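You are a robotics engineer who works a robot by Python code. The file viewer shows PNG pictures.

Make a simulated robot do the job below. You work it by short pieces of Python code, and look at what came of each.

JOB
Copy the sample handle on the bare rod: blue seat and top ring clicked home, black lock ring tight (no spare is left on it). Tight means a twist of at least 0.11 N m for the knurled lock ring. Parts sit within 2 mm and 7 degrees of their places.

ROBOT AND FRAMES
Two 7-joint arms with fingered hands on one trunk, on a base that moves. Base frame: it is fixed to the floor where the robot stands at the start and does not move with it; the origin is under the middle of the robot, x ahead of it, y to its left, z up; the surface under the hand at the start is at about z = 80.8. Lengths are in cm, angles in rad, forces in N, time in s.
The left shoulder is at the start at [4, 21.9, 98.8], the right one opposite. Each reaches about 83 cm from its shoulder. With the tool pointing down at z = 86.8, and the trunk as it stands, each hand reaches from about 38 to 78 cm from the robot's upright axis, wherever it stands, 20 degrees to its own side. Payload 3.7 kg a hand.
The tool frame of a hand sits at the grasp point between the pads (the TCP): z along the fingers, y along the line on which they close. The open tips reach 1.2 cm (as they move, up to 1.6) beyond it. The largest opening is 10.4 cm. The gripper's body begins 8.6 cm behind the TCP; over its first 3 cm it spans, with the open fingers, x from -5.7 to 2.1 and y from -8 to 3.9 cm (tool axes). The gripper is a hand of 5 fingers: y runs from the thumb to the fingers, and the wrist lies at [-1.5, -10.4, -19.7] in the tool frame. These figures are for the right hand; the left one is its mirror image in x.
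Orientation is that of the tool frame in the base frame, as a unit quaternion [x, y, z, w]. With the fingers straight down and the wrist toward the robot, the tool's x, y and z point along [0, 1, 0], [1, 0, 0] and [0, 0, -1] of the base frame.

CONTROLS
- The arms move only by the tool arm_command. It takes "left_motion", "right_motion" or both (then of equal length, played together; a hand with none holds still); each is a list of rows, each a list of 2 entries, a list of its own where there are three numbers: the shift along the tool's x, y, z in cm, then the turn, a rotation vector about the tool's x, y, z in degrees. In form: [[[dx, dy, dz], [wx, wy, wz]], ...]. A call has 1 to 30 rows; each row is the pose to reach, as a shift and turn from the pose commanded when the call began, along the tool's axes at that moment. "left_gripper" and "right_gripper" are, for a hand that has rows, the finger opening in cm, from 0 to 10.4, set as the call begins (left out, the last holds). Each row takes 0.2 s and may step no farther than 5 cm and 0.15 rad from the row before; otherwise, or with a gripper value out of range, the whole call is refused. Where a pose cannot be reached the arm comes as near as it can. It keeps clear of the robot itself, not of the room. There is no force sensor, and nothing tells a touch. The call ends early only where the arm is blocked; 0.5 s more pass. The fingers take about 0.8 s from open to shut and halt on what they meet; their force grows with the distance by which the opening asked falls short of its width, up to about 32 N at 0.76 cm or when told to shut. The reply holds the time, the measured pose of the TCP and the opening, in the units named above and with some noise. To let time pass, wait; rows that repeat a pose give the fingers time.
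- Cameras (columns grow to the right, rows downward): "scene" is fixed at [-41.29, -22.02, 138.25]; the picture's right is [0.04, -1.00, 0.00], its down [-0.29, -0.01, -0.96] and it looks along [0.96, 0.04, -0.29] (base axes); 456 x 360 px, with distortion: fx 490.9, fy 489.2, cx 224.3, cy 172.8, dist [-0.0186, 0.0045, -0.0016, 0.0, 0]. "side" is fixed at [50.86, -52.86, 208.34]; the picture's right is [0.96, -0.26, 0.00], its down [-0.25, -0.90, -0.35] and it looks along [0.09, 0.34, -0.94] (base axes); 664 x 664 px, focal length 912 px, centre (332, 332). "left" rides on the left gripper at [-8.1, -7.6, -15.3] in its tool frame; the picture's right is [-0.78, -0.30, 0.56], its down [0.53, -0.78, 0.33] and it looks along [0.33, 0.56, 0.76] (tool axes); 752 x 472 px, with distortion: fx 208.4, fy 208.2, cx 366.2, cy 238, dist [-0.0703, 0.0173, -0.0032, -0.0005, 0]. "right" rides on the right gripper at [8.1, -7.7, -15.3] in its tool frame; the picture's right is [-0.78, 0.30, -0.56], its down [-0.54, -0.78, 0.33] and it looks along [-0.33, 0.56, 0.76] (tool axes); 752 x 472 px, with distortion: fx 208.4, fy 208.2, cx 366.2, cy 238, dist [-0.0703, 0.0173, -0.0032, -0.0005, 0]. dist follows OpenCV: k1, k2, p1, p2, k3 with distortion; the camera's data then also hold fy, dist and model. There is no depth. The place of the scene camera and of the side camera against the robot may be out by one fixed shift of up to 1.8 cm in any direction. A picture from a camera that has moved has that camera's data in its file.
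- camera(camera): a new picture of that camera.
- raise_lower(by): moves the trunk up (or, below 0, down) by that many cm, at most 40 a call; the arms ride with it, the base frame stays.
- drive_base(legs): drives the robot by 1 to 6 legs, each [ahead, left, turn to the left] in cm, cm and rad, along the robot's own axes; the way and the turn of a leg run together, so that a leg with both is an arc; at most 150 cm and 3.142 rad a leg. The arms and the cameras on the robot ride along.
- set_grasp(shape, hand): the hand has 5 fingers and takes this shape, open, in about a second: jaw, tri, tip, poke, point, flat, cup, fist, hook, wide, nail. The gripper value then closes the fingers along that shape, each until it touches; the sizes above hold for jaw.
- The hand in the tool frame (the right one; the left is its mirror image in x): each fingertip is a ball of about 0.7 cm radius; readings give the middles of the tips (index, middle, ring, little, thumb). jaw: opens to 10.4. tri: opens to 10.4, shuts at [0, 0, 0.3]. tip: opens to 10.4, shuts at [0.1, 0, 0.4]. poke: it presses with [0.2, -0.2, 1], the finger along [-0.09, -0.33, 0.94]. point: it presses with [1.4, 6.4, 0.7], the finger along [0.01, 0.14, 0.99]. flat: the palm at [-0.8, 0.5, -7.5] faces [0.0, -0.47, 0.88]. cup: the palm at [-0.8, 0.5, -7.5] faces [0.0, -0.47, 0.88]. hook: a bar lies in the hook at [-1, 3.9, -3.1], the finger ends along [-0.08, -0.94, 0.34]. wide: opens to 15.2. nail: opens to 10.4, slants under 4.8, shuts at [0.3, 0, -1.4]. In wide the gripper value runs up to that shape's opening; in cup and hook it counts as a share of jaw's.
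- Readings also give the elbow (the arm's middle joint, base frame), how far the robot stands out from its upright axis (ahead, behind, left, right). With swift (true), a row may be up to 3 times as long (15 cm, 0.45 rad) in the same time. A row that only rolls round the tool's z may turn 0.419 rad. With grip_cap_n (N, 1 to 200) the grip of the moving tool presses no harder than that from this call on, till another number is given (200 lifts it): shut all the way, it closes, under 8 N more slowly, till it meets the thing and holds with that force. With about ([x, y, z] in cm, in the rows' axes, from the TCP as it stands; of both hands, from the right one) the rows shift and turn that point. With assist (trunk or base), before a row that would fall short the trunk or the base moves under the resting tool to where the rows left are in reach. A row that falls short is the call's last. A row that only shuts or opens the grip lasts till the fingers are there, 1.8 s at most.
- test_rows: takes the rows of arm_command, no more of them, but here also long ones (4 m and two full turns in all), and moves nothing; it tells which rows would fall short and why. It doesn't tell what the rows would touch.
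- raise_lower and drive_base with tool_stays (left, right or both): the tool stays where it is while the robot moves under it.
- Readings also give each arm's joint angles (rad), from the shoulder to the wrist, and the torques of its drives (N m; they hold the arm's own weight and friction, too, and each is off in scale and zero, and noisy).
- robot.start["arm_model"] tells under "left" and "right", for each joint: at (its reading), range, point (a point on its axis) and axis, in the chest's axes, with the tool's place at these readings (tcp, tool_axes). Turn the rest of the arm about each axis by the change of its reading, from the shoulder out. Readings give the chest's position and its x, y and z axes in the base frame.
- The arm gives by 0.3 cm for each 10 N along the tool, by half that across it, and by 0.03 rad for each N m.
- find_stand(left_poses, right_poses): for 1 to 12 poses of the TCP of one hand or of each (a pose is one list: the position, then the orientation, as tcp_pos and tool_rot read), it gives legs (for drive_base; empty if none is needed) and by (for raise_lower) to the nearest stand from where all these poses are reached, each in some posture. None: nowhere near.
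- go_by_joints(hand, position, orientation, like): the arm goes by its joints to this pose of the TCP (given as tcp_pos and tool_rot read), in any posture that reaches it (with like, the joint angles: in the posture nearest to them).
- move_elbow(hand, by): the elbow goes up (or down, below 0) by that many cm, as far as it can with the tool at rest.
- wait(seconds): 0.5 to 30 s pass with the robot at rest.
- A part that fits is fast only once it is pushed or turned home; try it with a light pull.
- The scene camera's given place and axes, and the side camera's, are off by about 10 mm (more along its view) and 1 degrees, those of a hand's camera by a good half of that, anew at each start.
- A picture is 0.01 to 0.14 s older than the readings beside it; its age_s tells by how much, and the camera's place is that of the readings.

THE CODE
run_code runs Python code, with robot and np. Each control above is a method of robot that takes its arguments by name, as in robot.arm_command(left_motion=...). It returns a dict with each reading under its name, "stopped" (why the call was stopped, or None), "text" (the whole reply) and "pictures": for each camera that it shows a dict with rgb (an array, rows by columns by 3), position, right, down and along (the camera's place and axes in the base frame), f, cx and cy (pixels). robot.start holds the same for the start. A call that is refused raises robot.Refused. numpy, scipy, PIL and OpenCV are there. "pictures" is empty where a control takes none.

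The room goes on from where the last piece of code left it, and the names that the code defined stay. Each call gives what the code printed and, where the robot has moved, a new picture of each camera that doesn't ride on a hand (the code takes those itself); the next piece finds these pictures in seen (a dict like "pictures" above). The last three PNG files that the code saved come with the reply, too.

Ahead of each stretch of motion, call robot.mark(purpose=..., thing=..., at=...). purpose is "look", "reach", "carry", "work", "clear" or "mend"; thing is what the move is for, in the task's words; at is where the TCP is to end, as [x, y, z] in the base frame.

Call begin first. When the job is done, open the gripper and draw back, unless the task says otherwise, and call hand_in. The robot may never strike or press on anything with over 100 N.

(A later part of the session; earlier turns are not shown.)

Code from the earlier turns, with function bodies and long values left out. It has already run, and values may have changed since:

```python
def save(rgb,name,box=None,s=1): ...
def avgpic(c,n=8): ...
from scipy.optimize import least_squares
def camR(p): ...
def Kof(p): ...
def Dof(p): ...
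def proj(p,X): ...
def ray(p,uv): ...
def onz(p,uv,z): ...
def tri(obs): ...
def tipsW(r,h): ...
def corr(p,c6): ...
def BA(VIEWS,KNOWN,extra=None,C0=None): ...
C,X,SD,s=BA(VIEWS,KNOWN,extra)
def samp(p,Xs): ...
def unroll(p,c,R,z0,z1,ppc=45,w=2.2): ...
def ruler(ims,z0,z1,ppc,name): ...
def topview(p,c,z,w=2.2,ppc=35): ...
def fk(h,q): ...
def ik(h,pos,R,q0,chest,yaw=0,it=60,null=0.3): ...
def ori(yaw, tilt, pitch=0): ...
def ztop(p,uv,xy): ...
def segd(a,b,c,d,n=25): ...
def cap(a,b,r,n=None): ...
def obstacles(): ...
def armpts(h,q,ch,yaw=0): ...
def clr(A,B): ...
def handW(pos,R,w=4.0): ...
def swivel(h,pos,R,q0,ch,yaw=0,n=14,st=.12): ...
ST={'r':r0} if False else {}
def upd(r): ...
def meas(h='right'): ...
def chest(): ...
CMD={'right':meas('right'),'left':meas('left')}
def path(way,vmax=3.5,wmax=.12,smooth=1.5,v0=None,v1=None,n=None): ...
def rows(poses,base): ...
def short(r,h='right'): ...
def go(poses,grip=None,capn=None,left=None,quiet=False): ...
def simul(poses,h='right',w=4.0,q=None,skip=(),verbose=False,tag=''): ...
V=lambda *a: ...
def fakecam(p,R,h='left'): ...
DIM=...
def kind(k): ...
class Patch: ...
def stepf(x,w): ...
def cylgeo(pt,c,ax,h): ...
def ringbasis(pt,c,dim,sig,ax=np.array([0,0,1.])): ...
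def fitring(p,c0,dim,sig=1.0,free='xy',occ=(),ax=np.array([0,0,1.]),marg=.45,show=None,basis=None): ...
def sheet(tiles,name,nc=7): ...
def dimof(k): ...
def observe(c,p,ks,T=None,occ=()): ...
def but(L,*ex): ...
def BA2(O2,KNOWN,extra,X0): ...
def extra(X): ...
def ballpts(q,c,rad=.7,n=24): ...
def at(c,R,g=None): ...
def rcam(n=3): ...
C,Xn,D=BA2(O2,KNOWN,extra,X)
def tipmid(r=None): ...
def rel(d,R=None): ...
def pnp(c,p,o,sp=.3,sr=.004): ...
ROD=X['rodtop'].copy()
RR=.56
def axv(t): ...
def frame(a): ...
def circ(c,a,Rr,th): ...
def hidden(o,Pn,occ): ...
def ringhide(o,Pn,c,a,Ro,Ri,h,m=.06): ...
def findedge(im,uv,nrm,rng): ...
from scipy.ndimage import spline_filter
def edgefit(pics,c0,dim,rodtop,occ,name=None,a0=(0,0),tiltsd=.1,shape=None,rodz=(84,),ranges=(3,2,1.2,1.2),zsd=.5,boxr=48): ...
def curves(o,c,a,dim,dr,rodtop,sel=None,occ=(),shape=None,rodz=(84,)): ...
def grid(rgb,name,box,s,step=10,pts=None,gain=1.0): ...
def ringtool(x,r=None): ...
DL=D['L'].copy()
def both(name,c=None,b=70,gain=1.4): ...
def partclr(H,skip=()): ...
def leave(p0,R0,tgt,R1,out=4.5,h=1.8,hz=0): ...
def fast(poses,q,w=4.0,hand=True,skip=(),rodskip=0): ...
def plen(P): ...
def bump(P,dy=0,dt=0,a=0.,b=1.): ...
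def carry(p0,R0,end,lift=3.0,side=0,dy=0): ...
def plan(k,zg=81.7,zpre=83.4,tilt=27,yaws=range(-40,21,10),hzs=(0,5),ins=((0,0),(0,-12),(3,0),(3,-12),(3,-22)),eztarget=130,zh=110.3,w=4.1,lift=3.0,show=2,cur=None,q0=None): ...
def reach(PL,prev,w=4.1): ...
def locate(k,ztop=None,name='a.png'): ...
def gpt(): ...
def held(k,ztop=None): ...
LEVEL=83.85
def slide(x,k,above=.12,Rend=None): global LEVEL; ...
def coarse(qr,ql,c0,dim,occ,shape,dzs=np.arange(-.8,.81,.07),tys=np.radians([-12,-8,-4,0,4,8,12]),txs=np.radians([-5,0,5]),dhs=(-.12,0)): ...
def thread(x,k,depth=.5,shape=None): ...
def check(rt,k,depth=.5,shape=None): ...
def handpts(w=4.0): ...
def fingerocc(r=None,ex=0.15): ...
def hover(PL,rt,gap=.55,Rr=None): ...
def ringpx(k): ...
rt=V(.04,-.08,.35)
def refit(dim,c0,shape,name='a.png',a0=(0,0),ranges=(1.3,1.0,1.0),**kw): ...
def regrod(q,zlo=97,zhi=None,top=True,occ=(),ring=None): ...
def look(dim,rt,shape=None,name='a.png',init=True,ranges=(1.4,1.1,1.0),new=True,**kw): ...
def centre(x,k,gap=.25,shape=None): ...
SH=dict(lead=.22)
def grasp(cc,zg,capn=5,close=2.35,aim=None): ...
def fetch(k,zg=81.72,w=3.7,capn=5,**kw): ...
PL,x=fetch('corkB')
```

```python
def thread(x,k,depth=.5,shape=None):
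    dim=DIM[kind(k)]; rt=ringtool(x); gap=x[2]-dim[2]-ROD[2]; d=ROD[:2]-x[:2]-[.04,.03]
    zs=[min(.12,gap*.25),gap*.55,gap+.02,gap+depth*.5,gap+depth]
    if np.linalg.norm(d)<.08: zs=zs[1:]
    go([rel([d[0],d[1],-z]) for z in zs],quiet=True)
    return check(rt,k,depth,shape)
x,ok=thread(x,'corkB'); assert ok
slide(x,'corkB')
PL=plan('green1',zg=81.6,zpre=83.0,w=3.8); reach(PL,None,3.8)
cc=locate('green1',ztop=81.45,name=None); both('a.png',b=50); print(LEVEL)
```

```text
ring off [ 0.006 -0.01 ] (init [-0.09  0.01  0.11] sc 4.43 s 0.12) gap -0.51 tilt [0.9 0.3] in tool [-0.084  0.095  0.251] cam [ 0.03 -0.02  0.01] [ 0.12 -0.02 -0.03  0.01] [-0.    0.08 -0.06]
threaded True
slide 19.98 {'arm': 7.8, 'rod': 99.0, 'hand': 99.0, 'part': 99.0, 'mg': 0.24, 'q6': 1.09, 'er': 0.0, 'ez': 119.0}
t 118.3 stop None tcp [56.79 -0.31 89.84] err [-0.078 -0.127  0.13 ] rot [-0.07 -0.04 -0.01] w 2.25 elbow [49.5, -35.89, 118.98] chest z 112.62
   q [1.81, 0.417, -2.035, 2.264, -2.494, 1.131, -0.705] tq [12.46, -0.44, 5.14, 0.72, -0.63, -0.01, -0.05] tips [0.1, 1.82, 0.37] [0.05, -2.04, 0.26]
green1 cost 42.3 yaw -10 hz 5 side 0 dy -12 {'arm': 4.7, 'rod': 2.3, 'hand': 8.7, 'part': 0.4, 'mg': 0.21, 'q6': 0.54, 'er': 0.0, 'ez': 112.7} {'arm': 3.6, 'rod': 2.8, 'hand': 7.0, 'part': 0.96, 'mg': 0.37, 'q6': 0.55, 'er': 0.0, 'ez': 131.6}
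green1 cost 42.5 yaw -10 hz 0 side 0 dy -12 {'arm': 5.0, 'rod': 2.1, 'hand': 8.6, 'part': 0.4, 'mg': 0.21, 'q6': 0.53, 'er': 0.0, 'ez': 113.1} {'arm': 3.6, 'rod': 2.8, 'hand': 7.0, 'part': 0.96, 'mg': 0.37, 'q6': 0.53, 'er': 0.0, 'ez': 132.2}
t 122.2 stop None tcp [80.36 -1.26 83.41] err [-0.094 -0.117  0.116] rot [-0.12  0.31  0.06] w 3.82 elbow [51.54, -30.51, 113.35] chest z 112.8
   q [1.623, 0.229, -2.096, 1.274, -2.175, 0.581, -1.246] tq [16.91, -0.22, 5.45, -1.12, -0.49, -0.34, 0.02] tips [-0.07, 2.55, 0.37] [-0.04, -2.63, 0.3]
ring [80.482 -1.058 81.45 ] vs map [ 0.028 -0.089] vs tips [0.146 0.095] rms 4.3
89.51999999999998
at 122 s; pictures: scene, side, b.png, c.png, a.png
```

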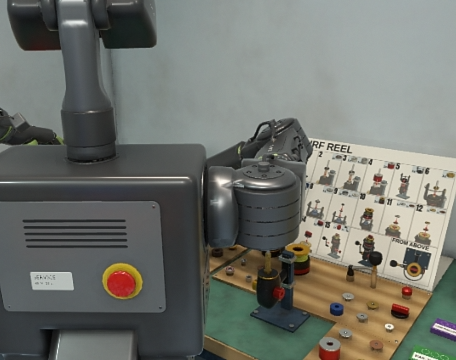

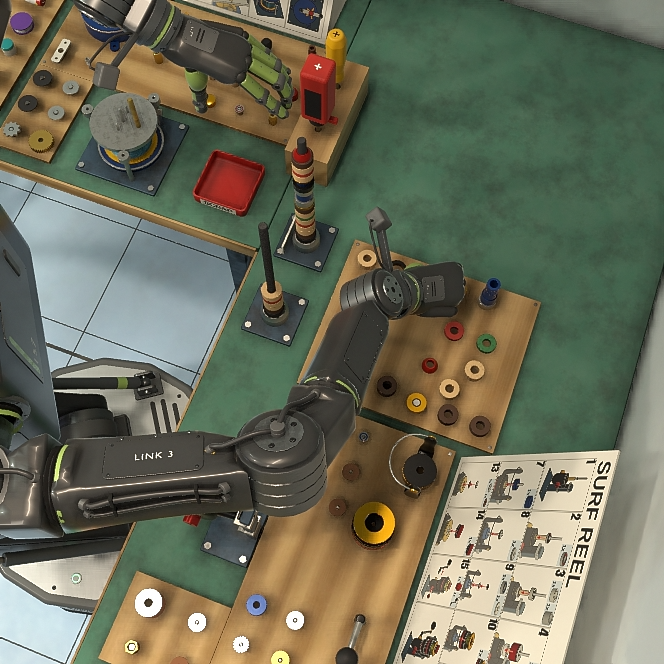

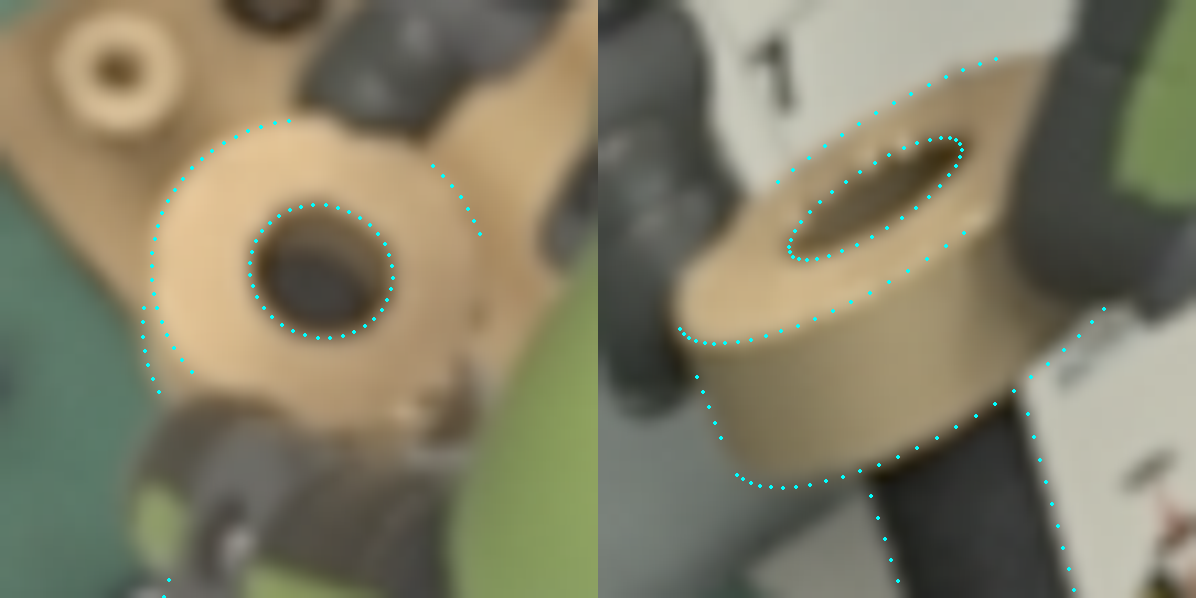

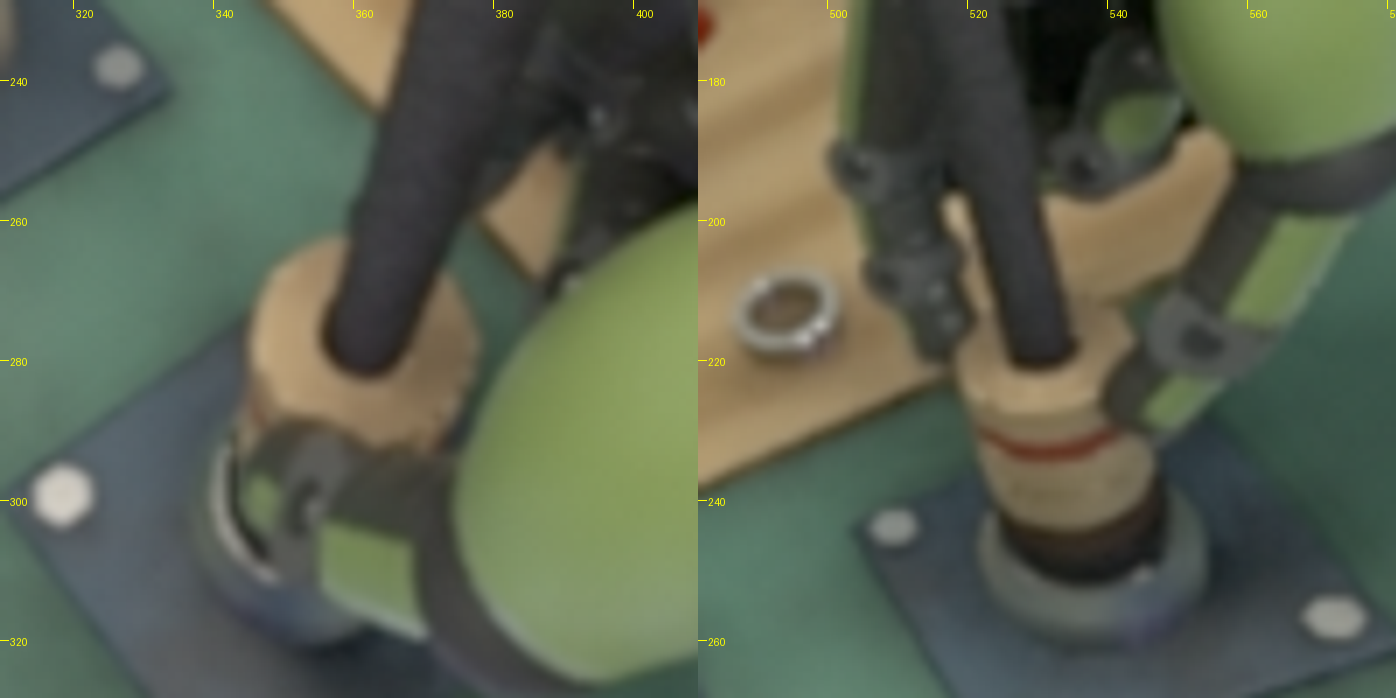

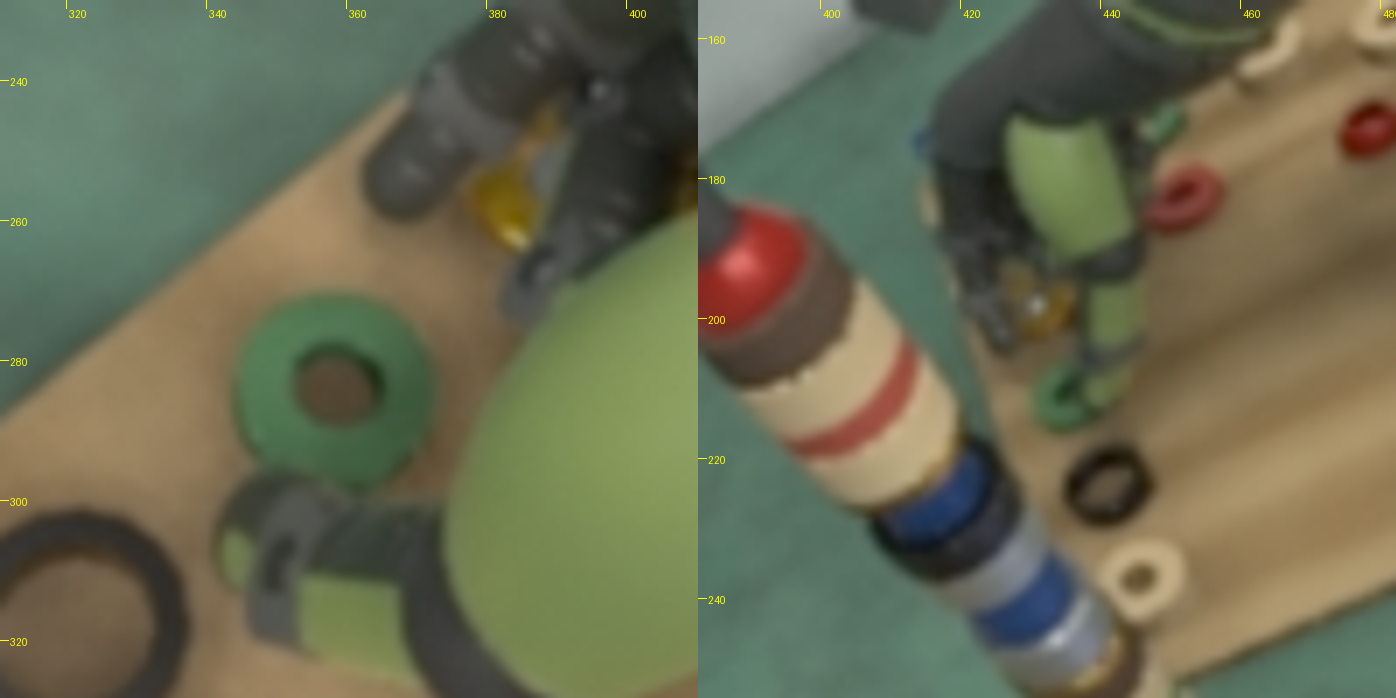

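```python
p,R=meas(); aim=p+R@V(.02,-.03,.62)
d=np.r_[cc[:2]-aim[:2],81.70-CMD['right'][0][2]]; print(d)
r=go([rel(d*[1,1,.5]),rel(d*[1,1,.85]),rel(d)]); print(gpt())
r=go([CMD['right']],grip=2.5,capn=3); print(gpt()); ringpx('green1')
both('a.png',b=35)
robot.mark(purpose='carry',thing='green ring',at=[56.9,-0.3,90.9])
r=go([rel([0,0,z]) for z in (.3,.7,1.2,1.7)]); ringpx('green1')
both('b.png',b=35)
```

```text
[ 0.103 -0.096 -1.594]
t 123.0 stop None tcp [80.43 -1.3  81.96] err [-0.127 -0.061  0.26 ] rot [0.01 0.07 0.34] w 3.89 elbow [51.74, -30.22, 112.42] chest z 112.92
   q [1.59, 0.222, -2.098, 1.246, -2.204, 0.562, -1.237] tq [15.45, -1.0, 4.23, -0.65, -0.24, -0.29, -0.16] tips [-0.07, 2.55, 0.37] [0.05, -2.7, 0.29]
[80.429 -1.125 81.666]
t 123.7 stop None tcp [80.43 -1.27 81.96] err [-0.127 -0.031  0.26 ] rot [0.01 0.24 0.3 ] w 3.08 elbow [51.74, -30.22, 112.42] chest z 112.91
   q [1.59, 0.222, -2.098, 1.244, -2.199, 0.56, -1.241] tq [15.37, -0.6, 4.27, -0.56, -0.5, -0.1, -0.08] tips [0.01, 2.24, 0.38] [0.05, -2.33, 0.36]
[80.428 -1.095 81.666]
ring px [359.144 278.693] dims [1.384 0.638 0.678] rms 3.0 tip gap 4.57
t 125.0 stop None tcp [80.41 -1.39 83.69] err [-0.147 -0.151  0.29 ] rot [-0.07  0.03  0.16] w 2.28 elbow [52.33, -30.88, 113.43] chest z 112.87
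   q [1.621, 0.234, -2.091, 1.274, -2.173, 0.579, -1.255] tq [17.35, -0.19, 5.45, -1.02, -0.36, -0.39, -0.1] tips [0.05, 1.85, 0.43] [0.0, -1.91, 0.32]
ring px [359.692 278.136] dims [1.366 0.606 0.622] rms 3.9 tip gap 3.76
at 125 s; pictures: scene, side, a.png, b.png
```

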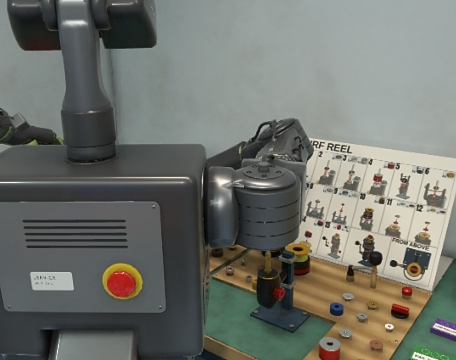

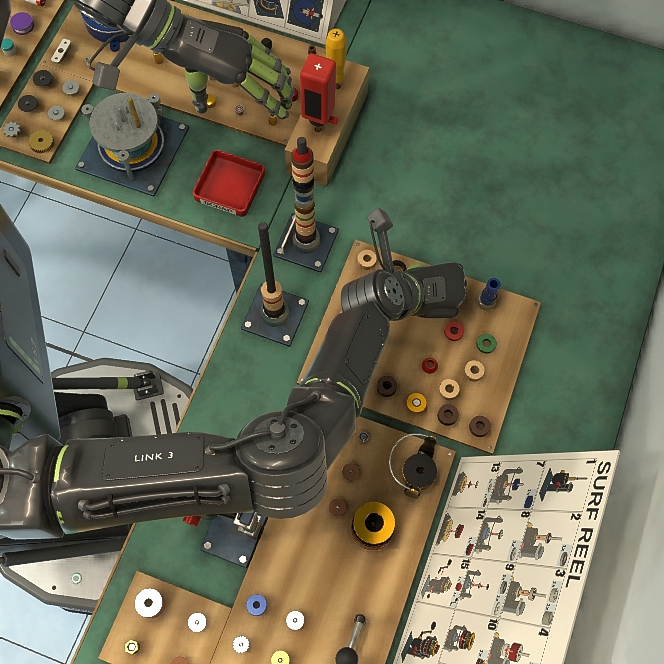

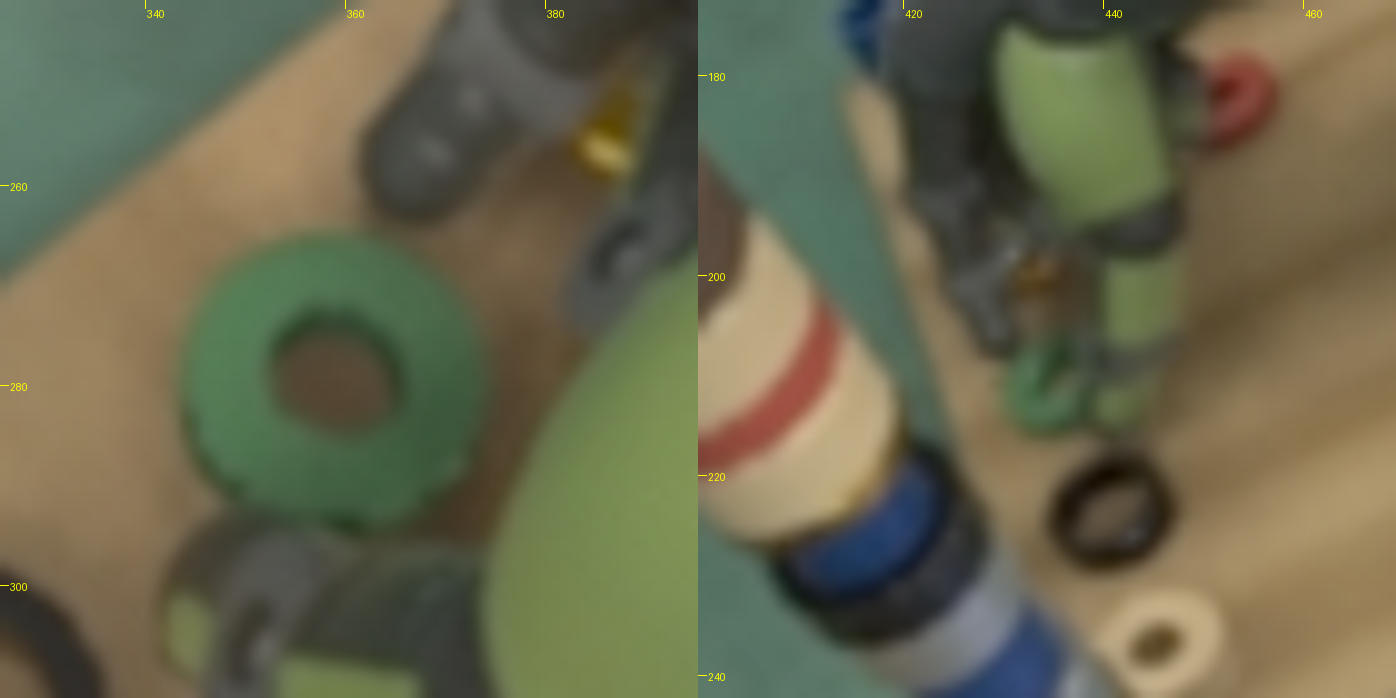

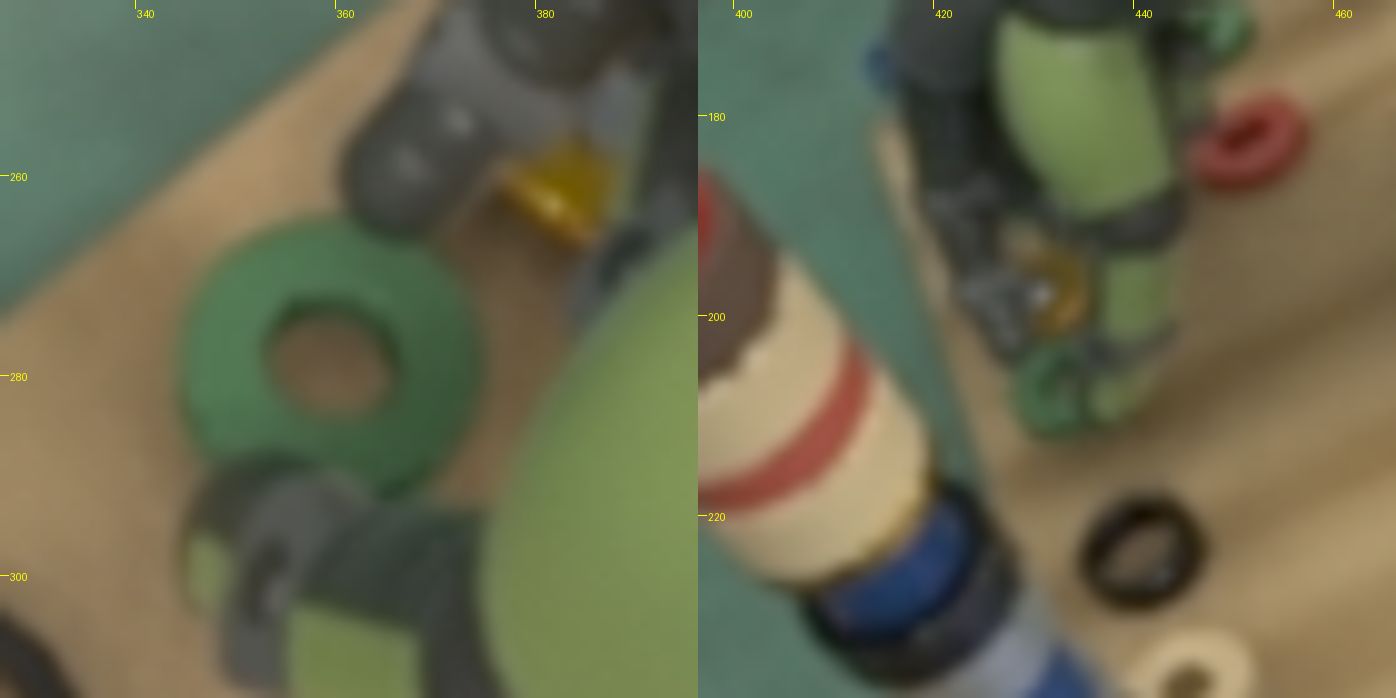

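```python
robot.mark(purpose='mend',thing='green ring',at=np.round(CMD['right'][0]+[0,0,-1.72],1).tolist())
r=go([rel([0,0,-z]) for z in (.7,1.25,1.55,1.75,1.75)]); ringpx('green1')
both('a.png',b=35)
robot.mark(purpose='carry',thing='green ring',at=[56.9,-0.3,90.9])
r=go([rel([0,0,z]) for z in (.3,.7,1.2,1.8)]); ringpx('green1')
both('b.png',b=35)
```

```text
t 126.4 stop None tcp [80.47 -1.38 82.04] err [-0.087 -0.141  0.39 ] rot [0.02 0.1  0.18] w 2.21 elbow [52.04, -30.29, 112.41] chest z 112.66
   q [1.587, 0.222, -2.093, 1.243, -2.201, 0.564, -1.244] tq [14.73, -1.83, 3.61, -0.46, -0.13, -0.29, -0.14] tips [0.05, 1.85, 0.43] [0.07, -1.85, 0.35]
ring px [359.626 277.781] dims [1.382 0.636 0.578] rms 3.0 tip gap 3.70
t 127.6 stop None tcp [80.37 -1.37 83.55] err [-0.187 -0.131  0.1  ] rot [-0.07  0.03  0.16] w 2.45 elbow [52.07, -30.63, 113.17] chest z 112.8
   q [1.62, 0.234, -2.086, 1.274, -2.173, 0.585, -1.26] tq [17.55, -1.09, 5.22, -0.98, -0.37, -0.46, -0.14] tips [0.14, 1.88, 0.44] [0.03, -1.99, 0.32]
ring px [357.376 284.371] dims [1.248 0.557 0.071] rms 4.6 tip gap 3.87
at 128 s; pictures: scene, side, a.png, b.png
```

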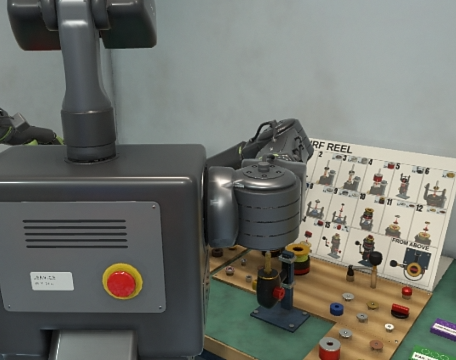

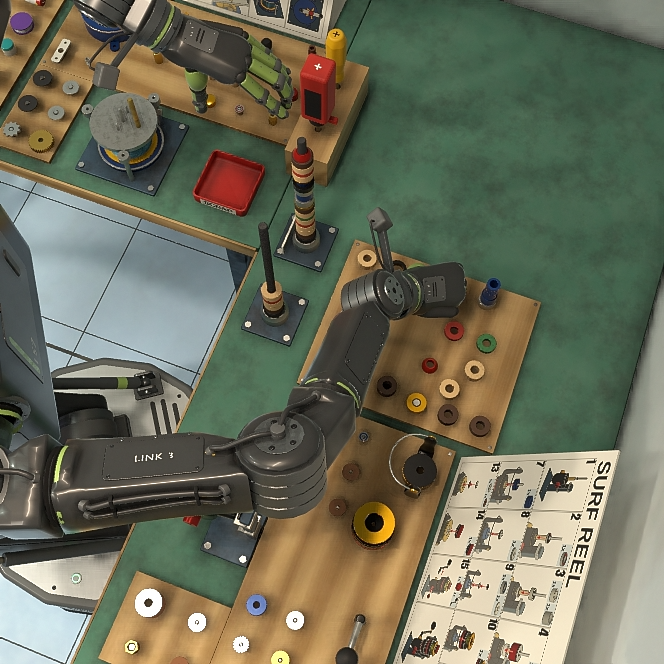

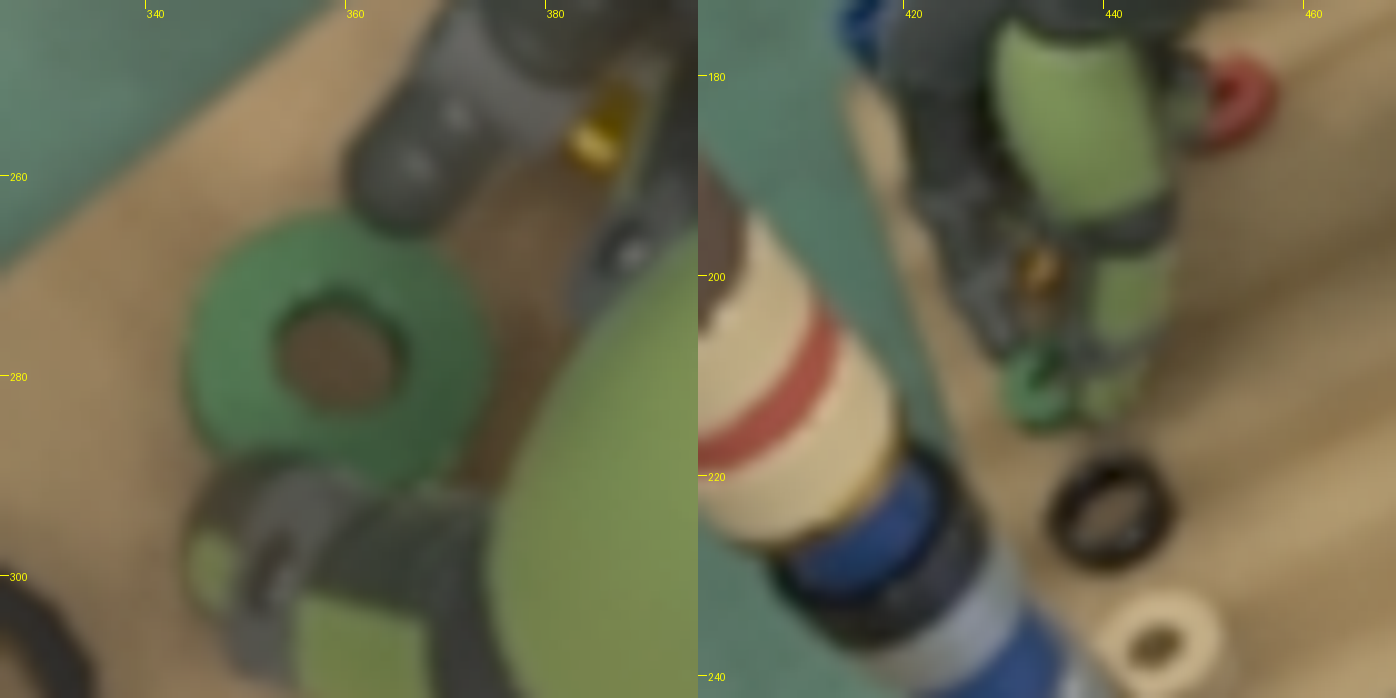

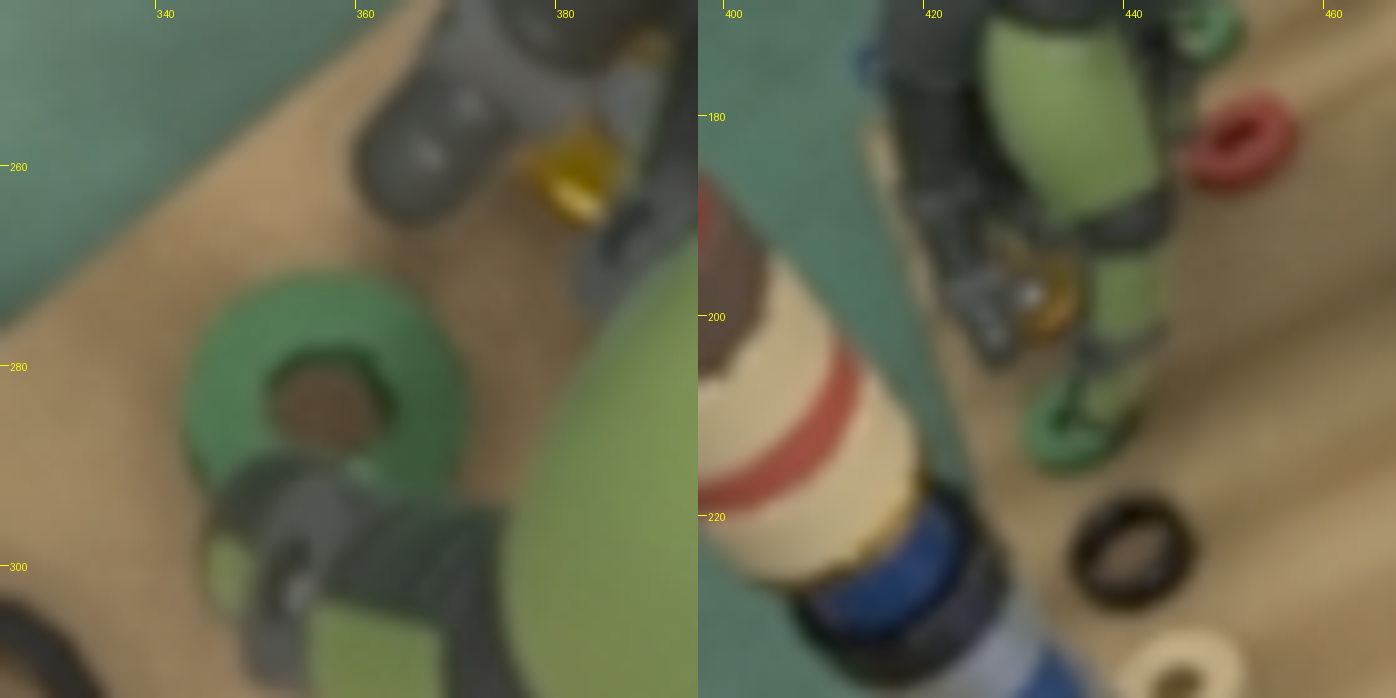

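```python
cc=locate('green1',ztop=81.45,name=None); X['green1'][:2]=cc[:2]
SHAPE='nail'; G=GN=V(.25,-.03,-1.45)
q0=np.array(ST['r']['right_joint angles'])
for tilt in (8,14,20):
  for yaw in (-15,-5,5,15):
    R1=ori(yaw,tilt); g=at(V(cc[0],cc[1],81.58),R1)
    q,a=fast(path([rel([0,0,1]),at(V(cc[0],cc[1],84),R1),g]),q0,3.7,skip=('green1',))
    q2,b=fast(carry(*g,at(V(*ROD[:2],110.3),ori(-5,tilt))),q,3,skip=('green1',))
    print(tilt,yaw,a,b)
```

```text
ring [80.6   -1.025 81.45 ] vs map [ 0.146 -0.057] vs tips [0.242 0.091] rms 5.0
8 -15 {'arm': 5.1, 'rod': 11.2, 'hand': 6.7, 'part': -0.16, 'mg': 0.38, 'q6': 0.61, 'er': 0.0, 'ez': 112.5} {'arm': 2.1, 'rod': 1.3, 'hand': 2.4, 'part': 0.67, 'mg': 0.39, 'q6': 0.87, 'er': 0.0, 'ez': 134.0}
8 -5 {'arm': 5.1, 'rod': 11.9, 'hand': 6.0, 'part': 0.24, 'mg': 0.38, 'q6': 0.6, 'er': 0.0, 'ez': 112.8} {'arm': 3.2, 'rod': 1.3, 'hand': 2.8, 'part': 0.87, 'mg': 0.39, 'q6': 0.74, 'er': 0.0, 'ez': 135.0}
8 5 {'arm': 5.0, 'rod': 12.6, 'hand': 6.0, 'part': 0.47, 'mg': 0.37, 'q6': 0.58, 'er': 0.0, 'ez': 112.9} {'arm': 4.5, 'rod': 1.3, 'hand': 3.7, 'part': 1.14, 'mg': 0.38, 'q6': 0.62, 'er': 0.0, 'ez': 136.2}
8 15 {'arm': 4.6, 'rod': 11.8, 'hand': 6.5, 'part': 0.64, 'mg': 0.39, 'q6': 0.51, 'er': 0.0, 'ez': 112.4} {'arm': 5.0, 'rod': 1.4, 'hand': 4.7, 'part': 1.47, 'mg': 0.39, 'q6': 0.53, 'er': 0.0, 'ez': 137.3}
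14 -15 {'arm': 4.7, 'rod': 11.1, 'hand': 7.0, 'part': -0.21, 'mg': 0.41, 'q6': 0.62, 'er': 0.0, 'ez': 112.3} {'arm': 2.4, 'rod': 1.3, 'hand': 3.7, 'part': 0.66, 'mg': 0.42, 'q6': 0.79, 'er': 0.0, 'ez': 133.2}
14 -5 {'arm': 4.7, 'rod': 12.2, 'hand': 6.8, 'part': 0.19, 'mg': 0.4, 'q6': 0.6, 'er': 0.0, 'ez': 112.6} {'arm': 3.9, 'rod': 1.3, 'hand': 4.4, 'part': 0.87, 'mg': 0.4, 'q6': 0.65, 'er': 0.0, 'ez': 134.4}
14 5 {'arm': 4.6, 'rod': 12.6, 'hand': 7.2, 'part': 0.29, 'mg': 0.39, 'q6': 0.51, 'er': 0.0, 'ez': 112.5} {'arm': 5.0, 'rod': 1.3, 'hand': 5.3, 'part': 1.14, 'mg': 0.4, 'q6': 0.53, 'er': 0.0, 'ez': 135.7}
14 15 {'arm': 3.9, 'rod': 12.0, 'hand': 8.1, 'part': 0.33, 'mg': 0.41, 'q6': 0.45, 'er': 0.0, 'ez': 111.5} {'arm': 4.4, 'rod': 1.4, 'hand': 6.4, 'part': 1.38, 'mg': 0.4, 'q6': 0.47, 'er': 0.0, 'ez': 137.1}
20 -15 {'arm': 4.2, 'rod': 11.2, 'hand': 7.5, 'part': -0.25, 'mg': 0.44, 'q6': 0.62, 'er': 0.0, 'ez': 111.8} {'arm': 3.0, 'rod': 1.2, 'hand': 5.0, 'part': 0.66, 'mg': 0.41, 'q6': 0.72, 'er': 0.0, 'ez': 132.1}
20 -5 {'arm': 4.3, 'rod': 12.5, 'hand': 7.8, 'part': 0.07, 'mg': 0.42, 'q6': 0.56, 'er': 0.0, 'ez': 112.0} {'arm': 4.7, 'rod': 1.3, 'hand': 5.9, 'part': 0.86, 'mg': 0.41, 'q6': 0.57, 'er': 0.0, 'ez': 133.5}
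20 5 {'arm': 4.2, 'rod': 12.6, 'hand': 8.6, 'part': -0.02, 'mg': 0.4, 'q6': 0.42, 'er': 0.0, 'ez': 111.9} {'arm': 4.7, 'rod': 1.3, 'hand': 6.9, 'part': 1.03, 'mg': 0.41, 'q6': 0.44, 'er': 0.0, 'ez': 135.1}
20 15 {'arm': 3.1, 'rod': 12.4, 'hand': 9.2, 'part': -0.02, 'mg': 0.42, 'q6': 0.41, 'er': 0.0, 'ez': 110.2} {'arm': 3.6, 'rod': 1.4, 'hand': 8.1, 'part': 1.03, 'mg': 0.41, 'q6': 0.43, 'er': 0.0, 'ez': 136.8}
at 128 s; pictures: none, as the robot has not moved
```

```python
R1=ori(5,10)
robot.mark(purpose='mend',thing='green ring',at=np.round(at(V(cc[0],cc[1],81.58),R1)[0],1).tolist())
r=upd(robot.set_grasp(shape='nail',hand='right'))
pa=path([CMD['right'],at(V(cc[0]+.1,cc[1]+.1,84.6),ori(0,16)),at(V(cc[0]+.1,cc[1]+.1,83.0),R1)],vmax=1.2,wmax=.07)
print(len(pa),[round(float(partclr(handW(p,R,3.9),('green1',))),2) for p,R in pa])
r=go(pa,grip=3.9,capn=8)
cc=locate('green1',ztop=81.45,name=None); both('a.png',b=50)
```

```text
7 [2.3, 2.28, 2.23, 2.1, 1.83, 1.48, 1.24]
t 130.8 stop None tcp [80.59 -0.91 81.76] err [-0.14   0.007  0.231] rot [-0.1   0.21 -0.02] w 3.93 elbow [52.41, -26.89, 112.65] chest z 112.84
   q [1.592, 0.117, -2.068, 1.084, -1.899, 0.658, -1.88] tq [17.5, -0.96, 5.05, -1.24, -0.32, -0.41, -0.03] tips [0.12, 2.58, -1.26] [0.06, -2.78, -1.47]
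ring [80.47  -0.937 81.45 ] vs map [-0.131  0.088] vs tips [-0.039  0.127] rms 4.3
at 131 s; pictures: scene, side, a.png
```

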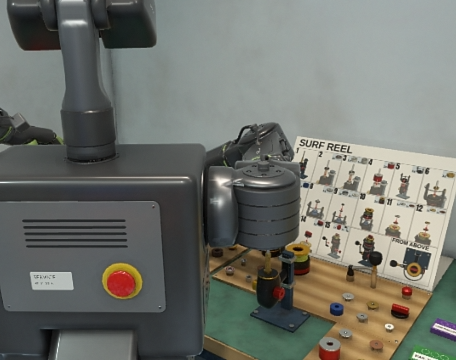

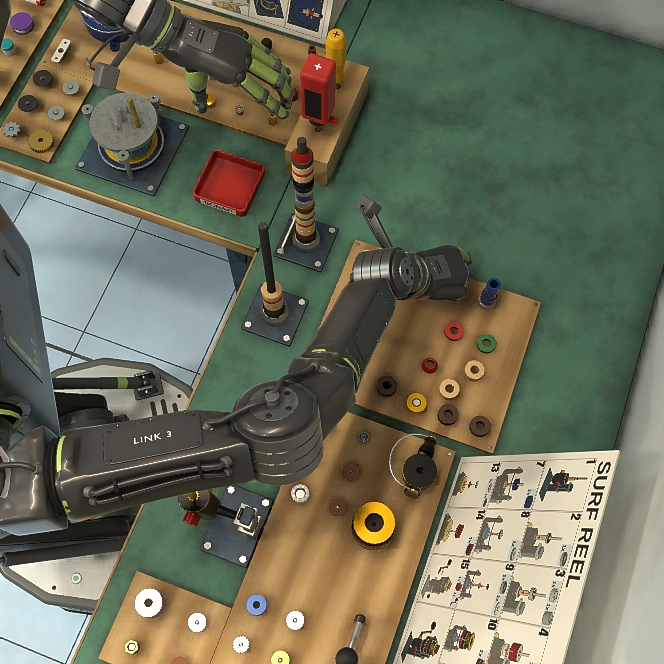

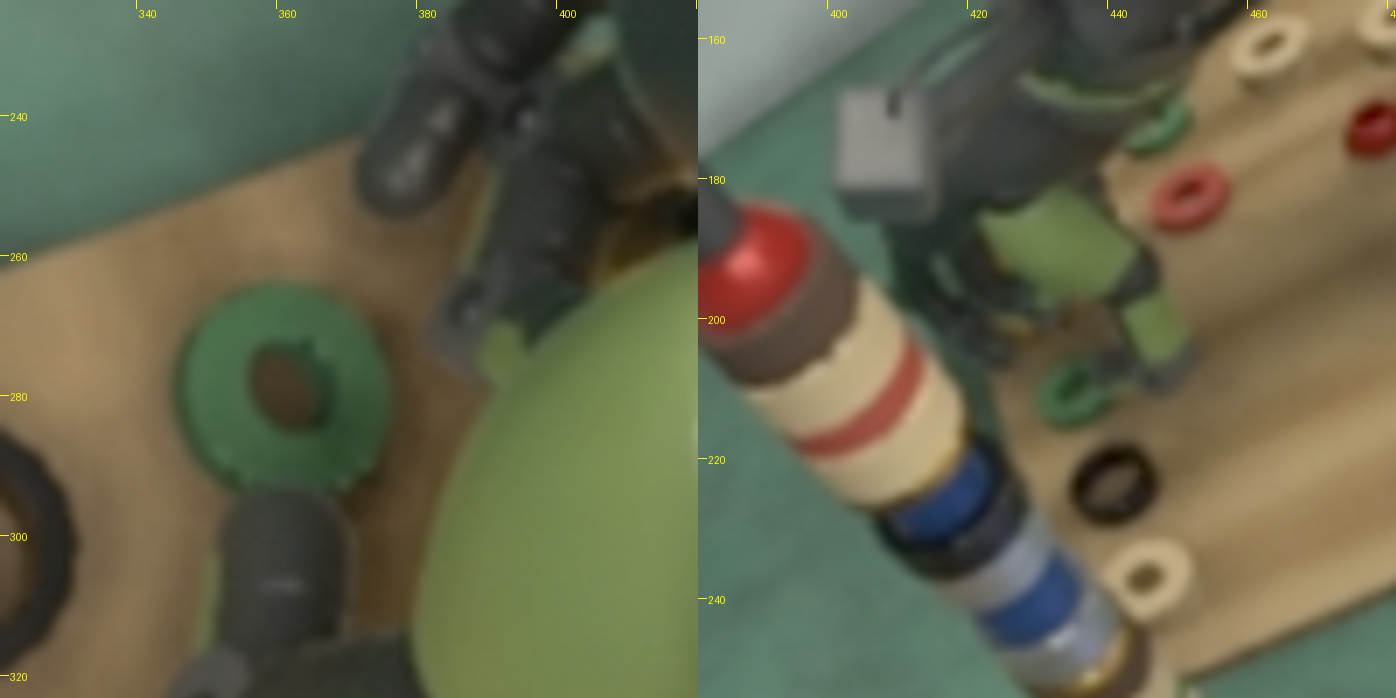

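```python
def ringpx(k,c=None):
    dim=DIM[kind(k)]; p,R=meas(); q=rcam(); c0=p+R@(G+V(0,0,.05))
    cc,d,sg,rms=fitring(q,c0,dim,.7,'xy',occ=fingerocc(),marg=.2); cc,d,sg,rms=fitring(q,cc,dim,.7,'xyd',occ=fingerocc(),marg=.2)
    t=np.array(ST['r']['right_fingertips']); u=proj(q,cc)[0]; print('ring px',u,'dims',d,'rms %.1f'%rms,'tip gap %.2f'%np.linalg.norm(t[0]-t[4])); return u
p,R=meas(); aim=p+R@V(.27,-.06,-1.38)
d=np.r_[cc[:2]-aim[:2],81.36-gpt()[2]]; print(d)
r=go([rel(d*[1,1,.5]),rel(d*[1,1,.85]),rel(d)]); print(gpt())
r=go([CMD['right']]*5,grip=2.3,capn=5); print(gpt()); ringpx('green1'); held('green1',81.48)
both('a.png',b=35)
```

```text
[-0.063 -0.051 -1.871]
t 131.7 stop None tcp [80.55 -1.06 80.18] err [-0.116 -0.092  0.523] rot [-0.01 -0.02 -0.12] w 3.99 elbow [52.29, -26.65, 111.61] chest z 112.9
   q [1.559, 0.106, -2.077, 1.058, -1.923, 0.635, -1.869] tq [14.98, -1.43, 3.41, -0.39, -0.03, -0.22, -0.07] tips [0.21, 2.59, -1.36] [0.06, -2.78, -1.47]
[80.52  -1.068 81.651]
t 133.2 stop None tcp [80.52 -0.92 80.  ] err [-0.146  0.048  0.343] rot [ 0.06  0.22 -0.1 ] w 2.41 elbow [52.1, -26.56, 111.59] chest z 112.9
   q [1.557, 0.106, -2.077, 1.056, -1.92, 0.637, -1.873] tq [15.93, -0.46, 3.99, -0.85, -0.3, -0.28, -0.09] tips [0.26, 1.86, -1.41] [0.15, -2.04, -1.59]
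[80.496 -0.93  81.471]
ring px [369.807 272.262] dims [1.456 0.636 0.591] rms 2.5 tip gap 3.91
held in tool [ 0.191  0.073 -1.469]
at 133 s; pictures: scene, side, a.png
```

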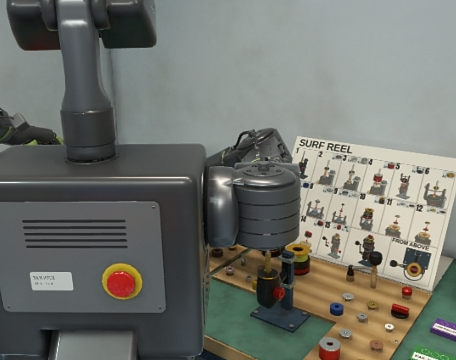

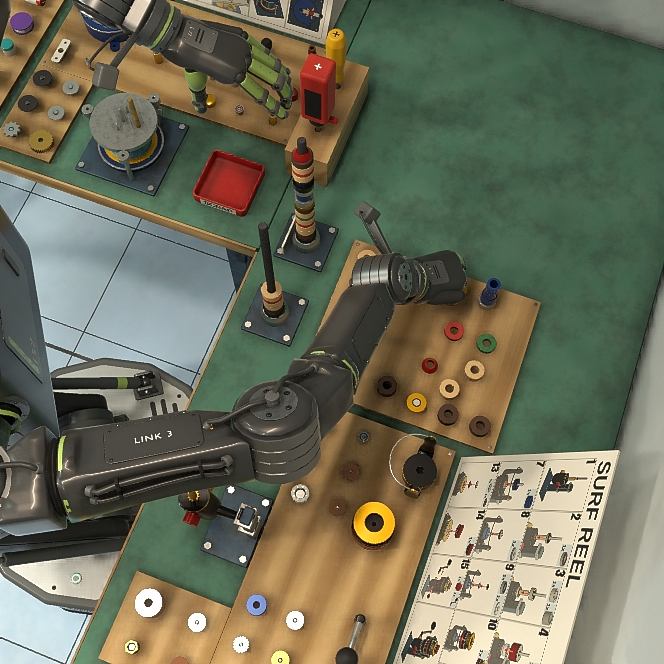

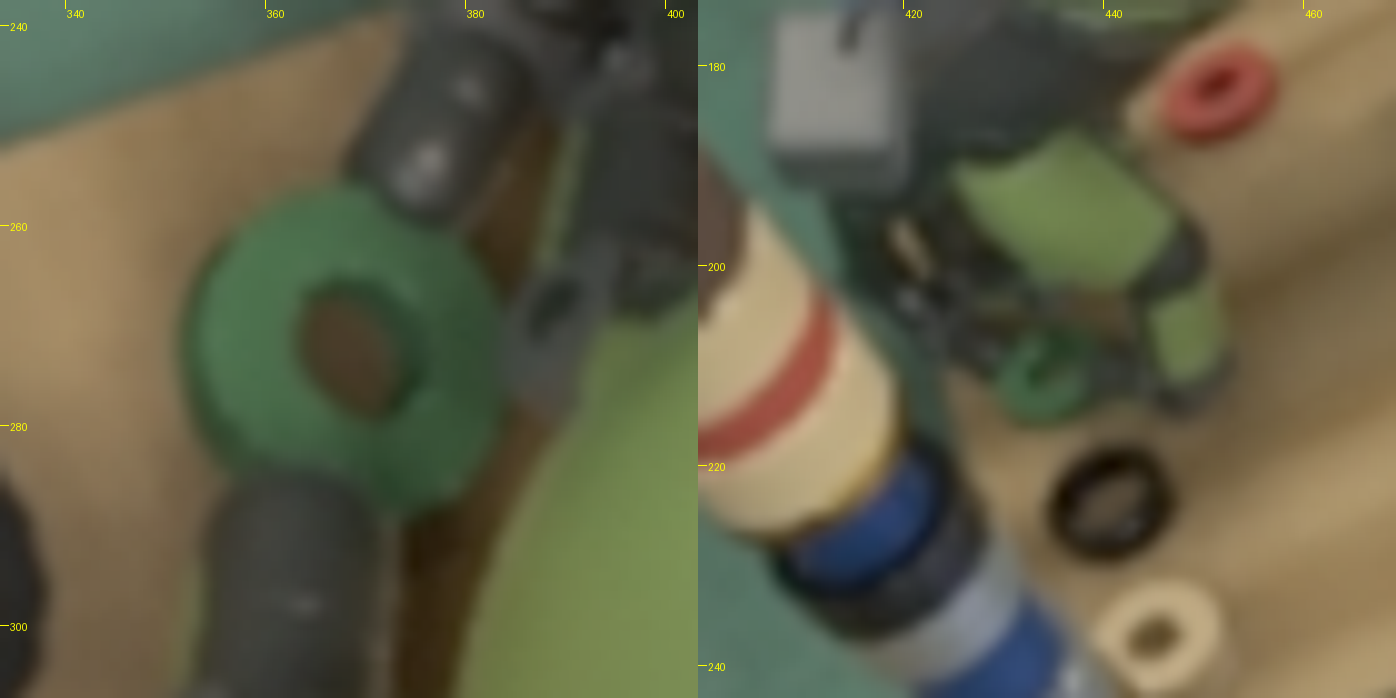

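```python
robot.mark(purpose='carry',thing='green ring',at=[56.9,0.4,89.0])
r=go([rel([0,0,z]) for z in (.4,1.0,1.7,2.4)]); ringpx('green1')
both('a.png',b=35)
r=upd(robot.wait(seconds=2)); ringpx('green1')
both('b.png',b=35)
```

```text
t 134.5 stop None tcp [80.6  -1.01 82.13] err [-0.066 -0.042  0.073] rot [ 0.06  0.22 -0.1 ] w 2.25 elbow [52.06, -27.27, 112.8] chest z 112.83
   q [1.6, 0.122, -2.061, 1.094, -1.897, 0.668, -1.881] tq [17.22, -1.01, 4.88, -1.51, -0.31, -0.45, -0.07] tips [0.29, 1.82, -1.27] [0.13, -2.01, -1.53]
ring px [368.718 272.425] dims [1.44  0.631 0.762] rms 3.6 tip gap 3.84
ring px [368.648 272.954] dims [1.459 0.624 0.675] rms 3.3 tip gap 3.97
at 137 s; pictures: scene, side, a.png, b.png
```

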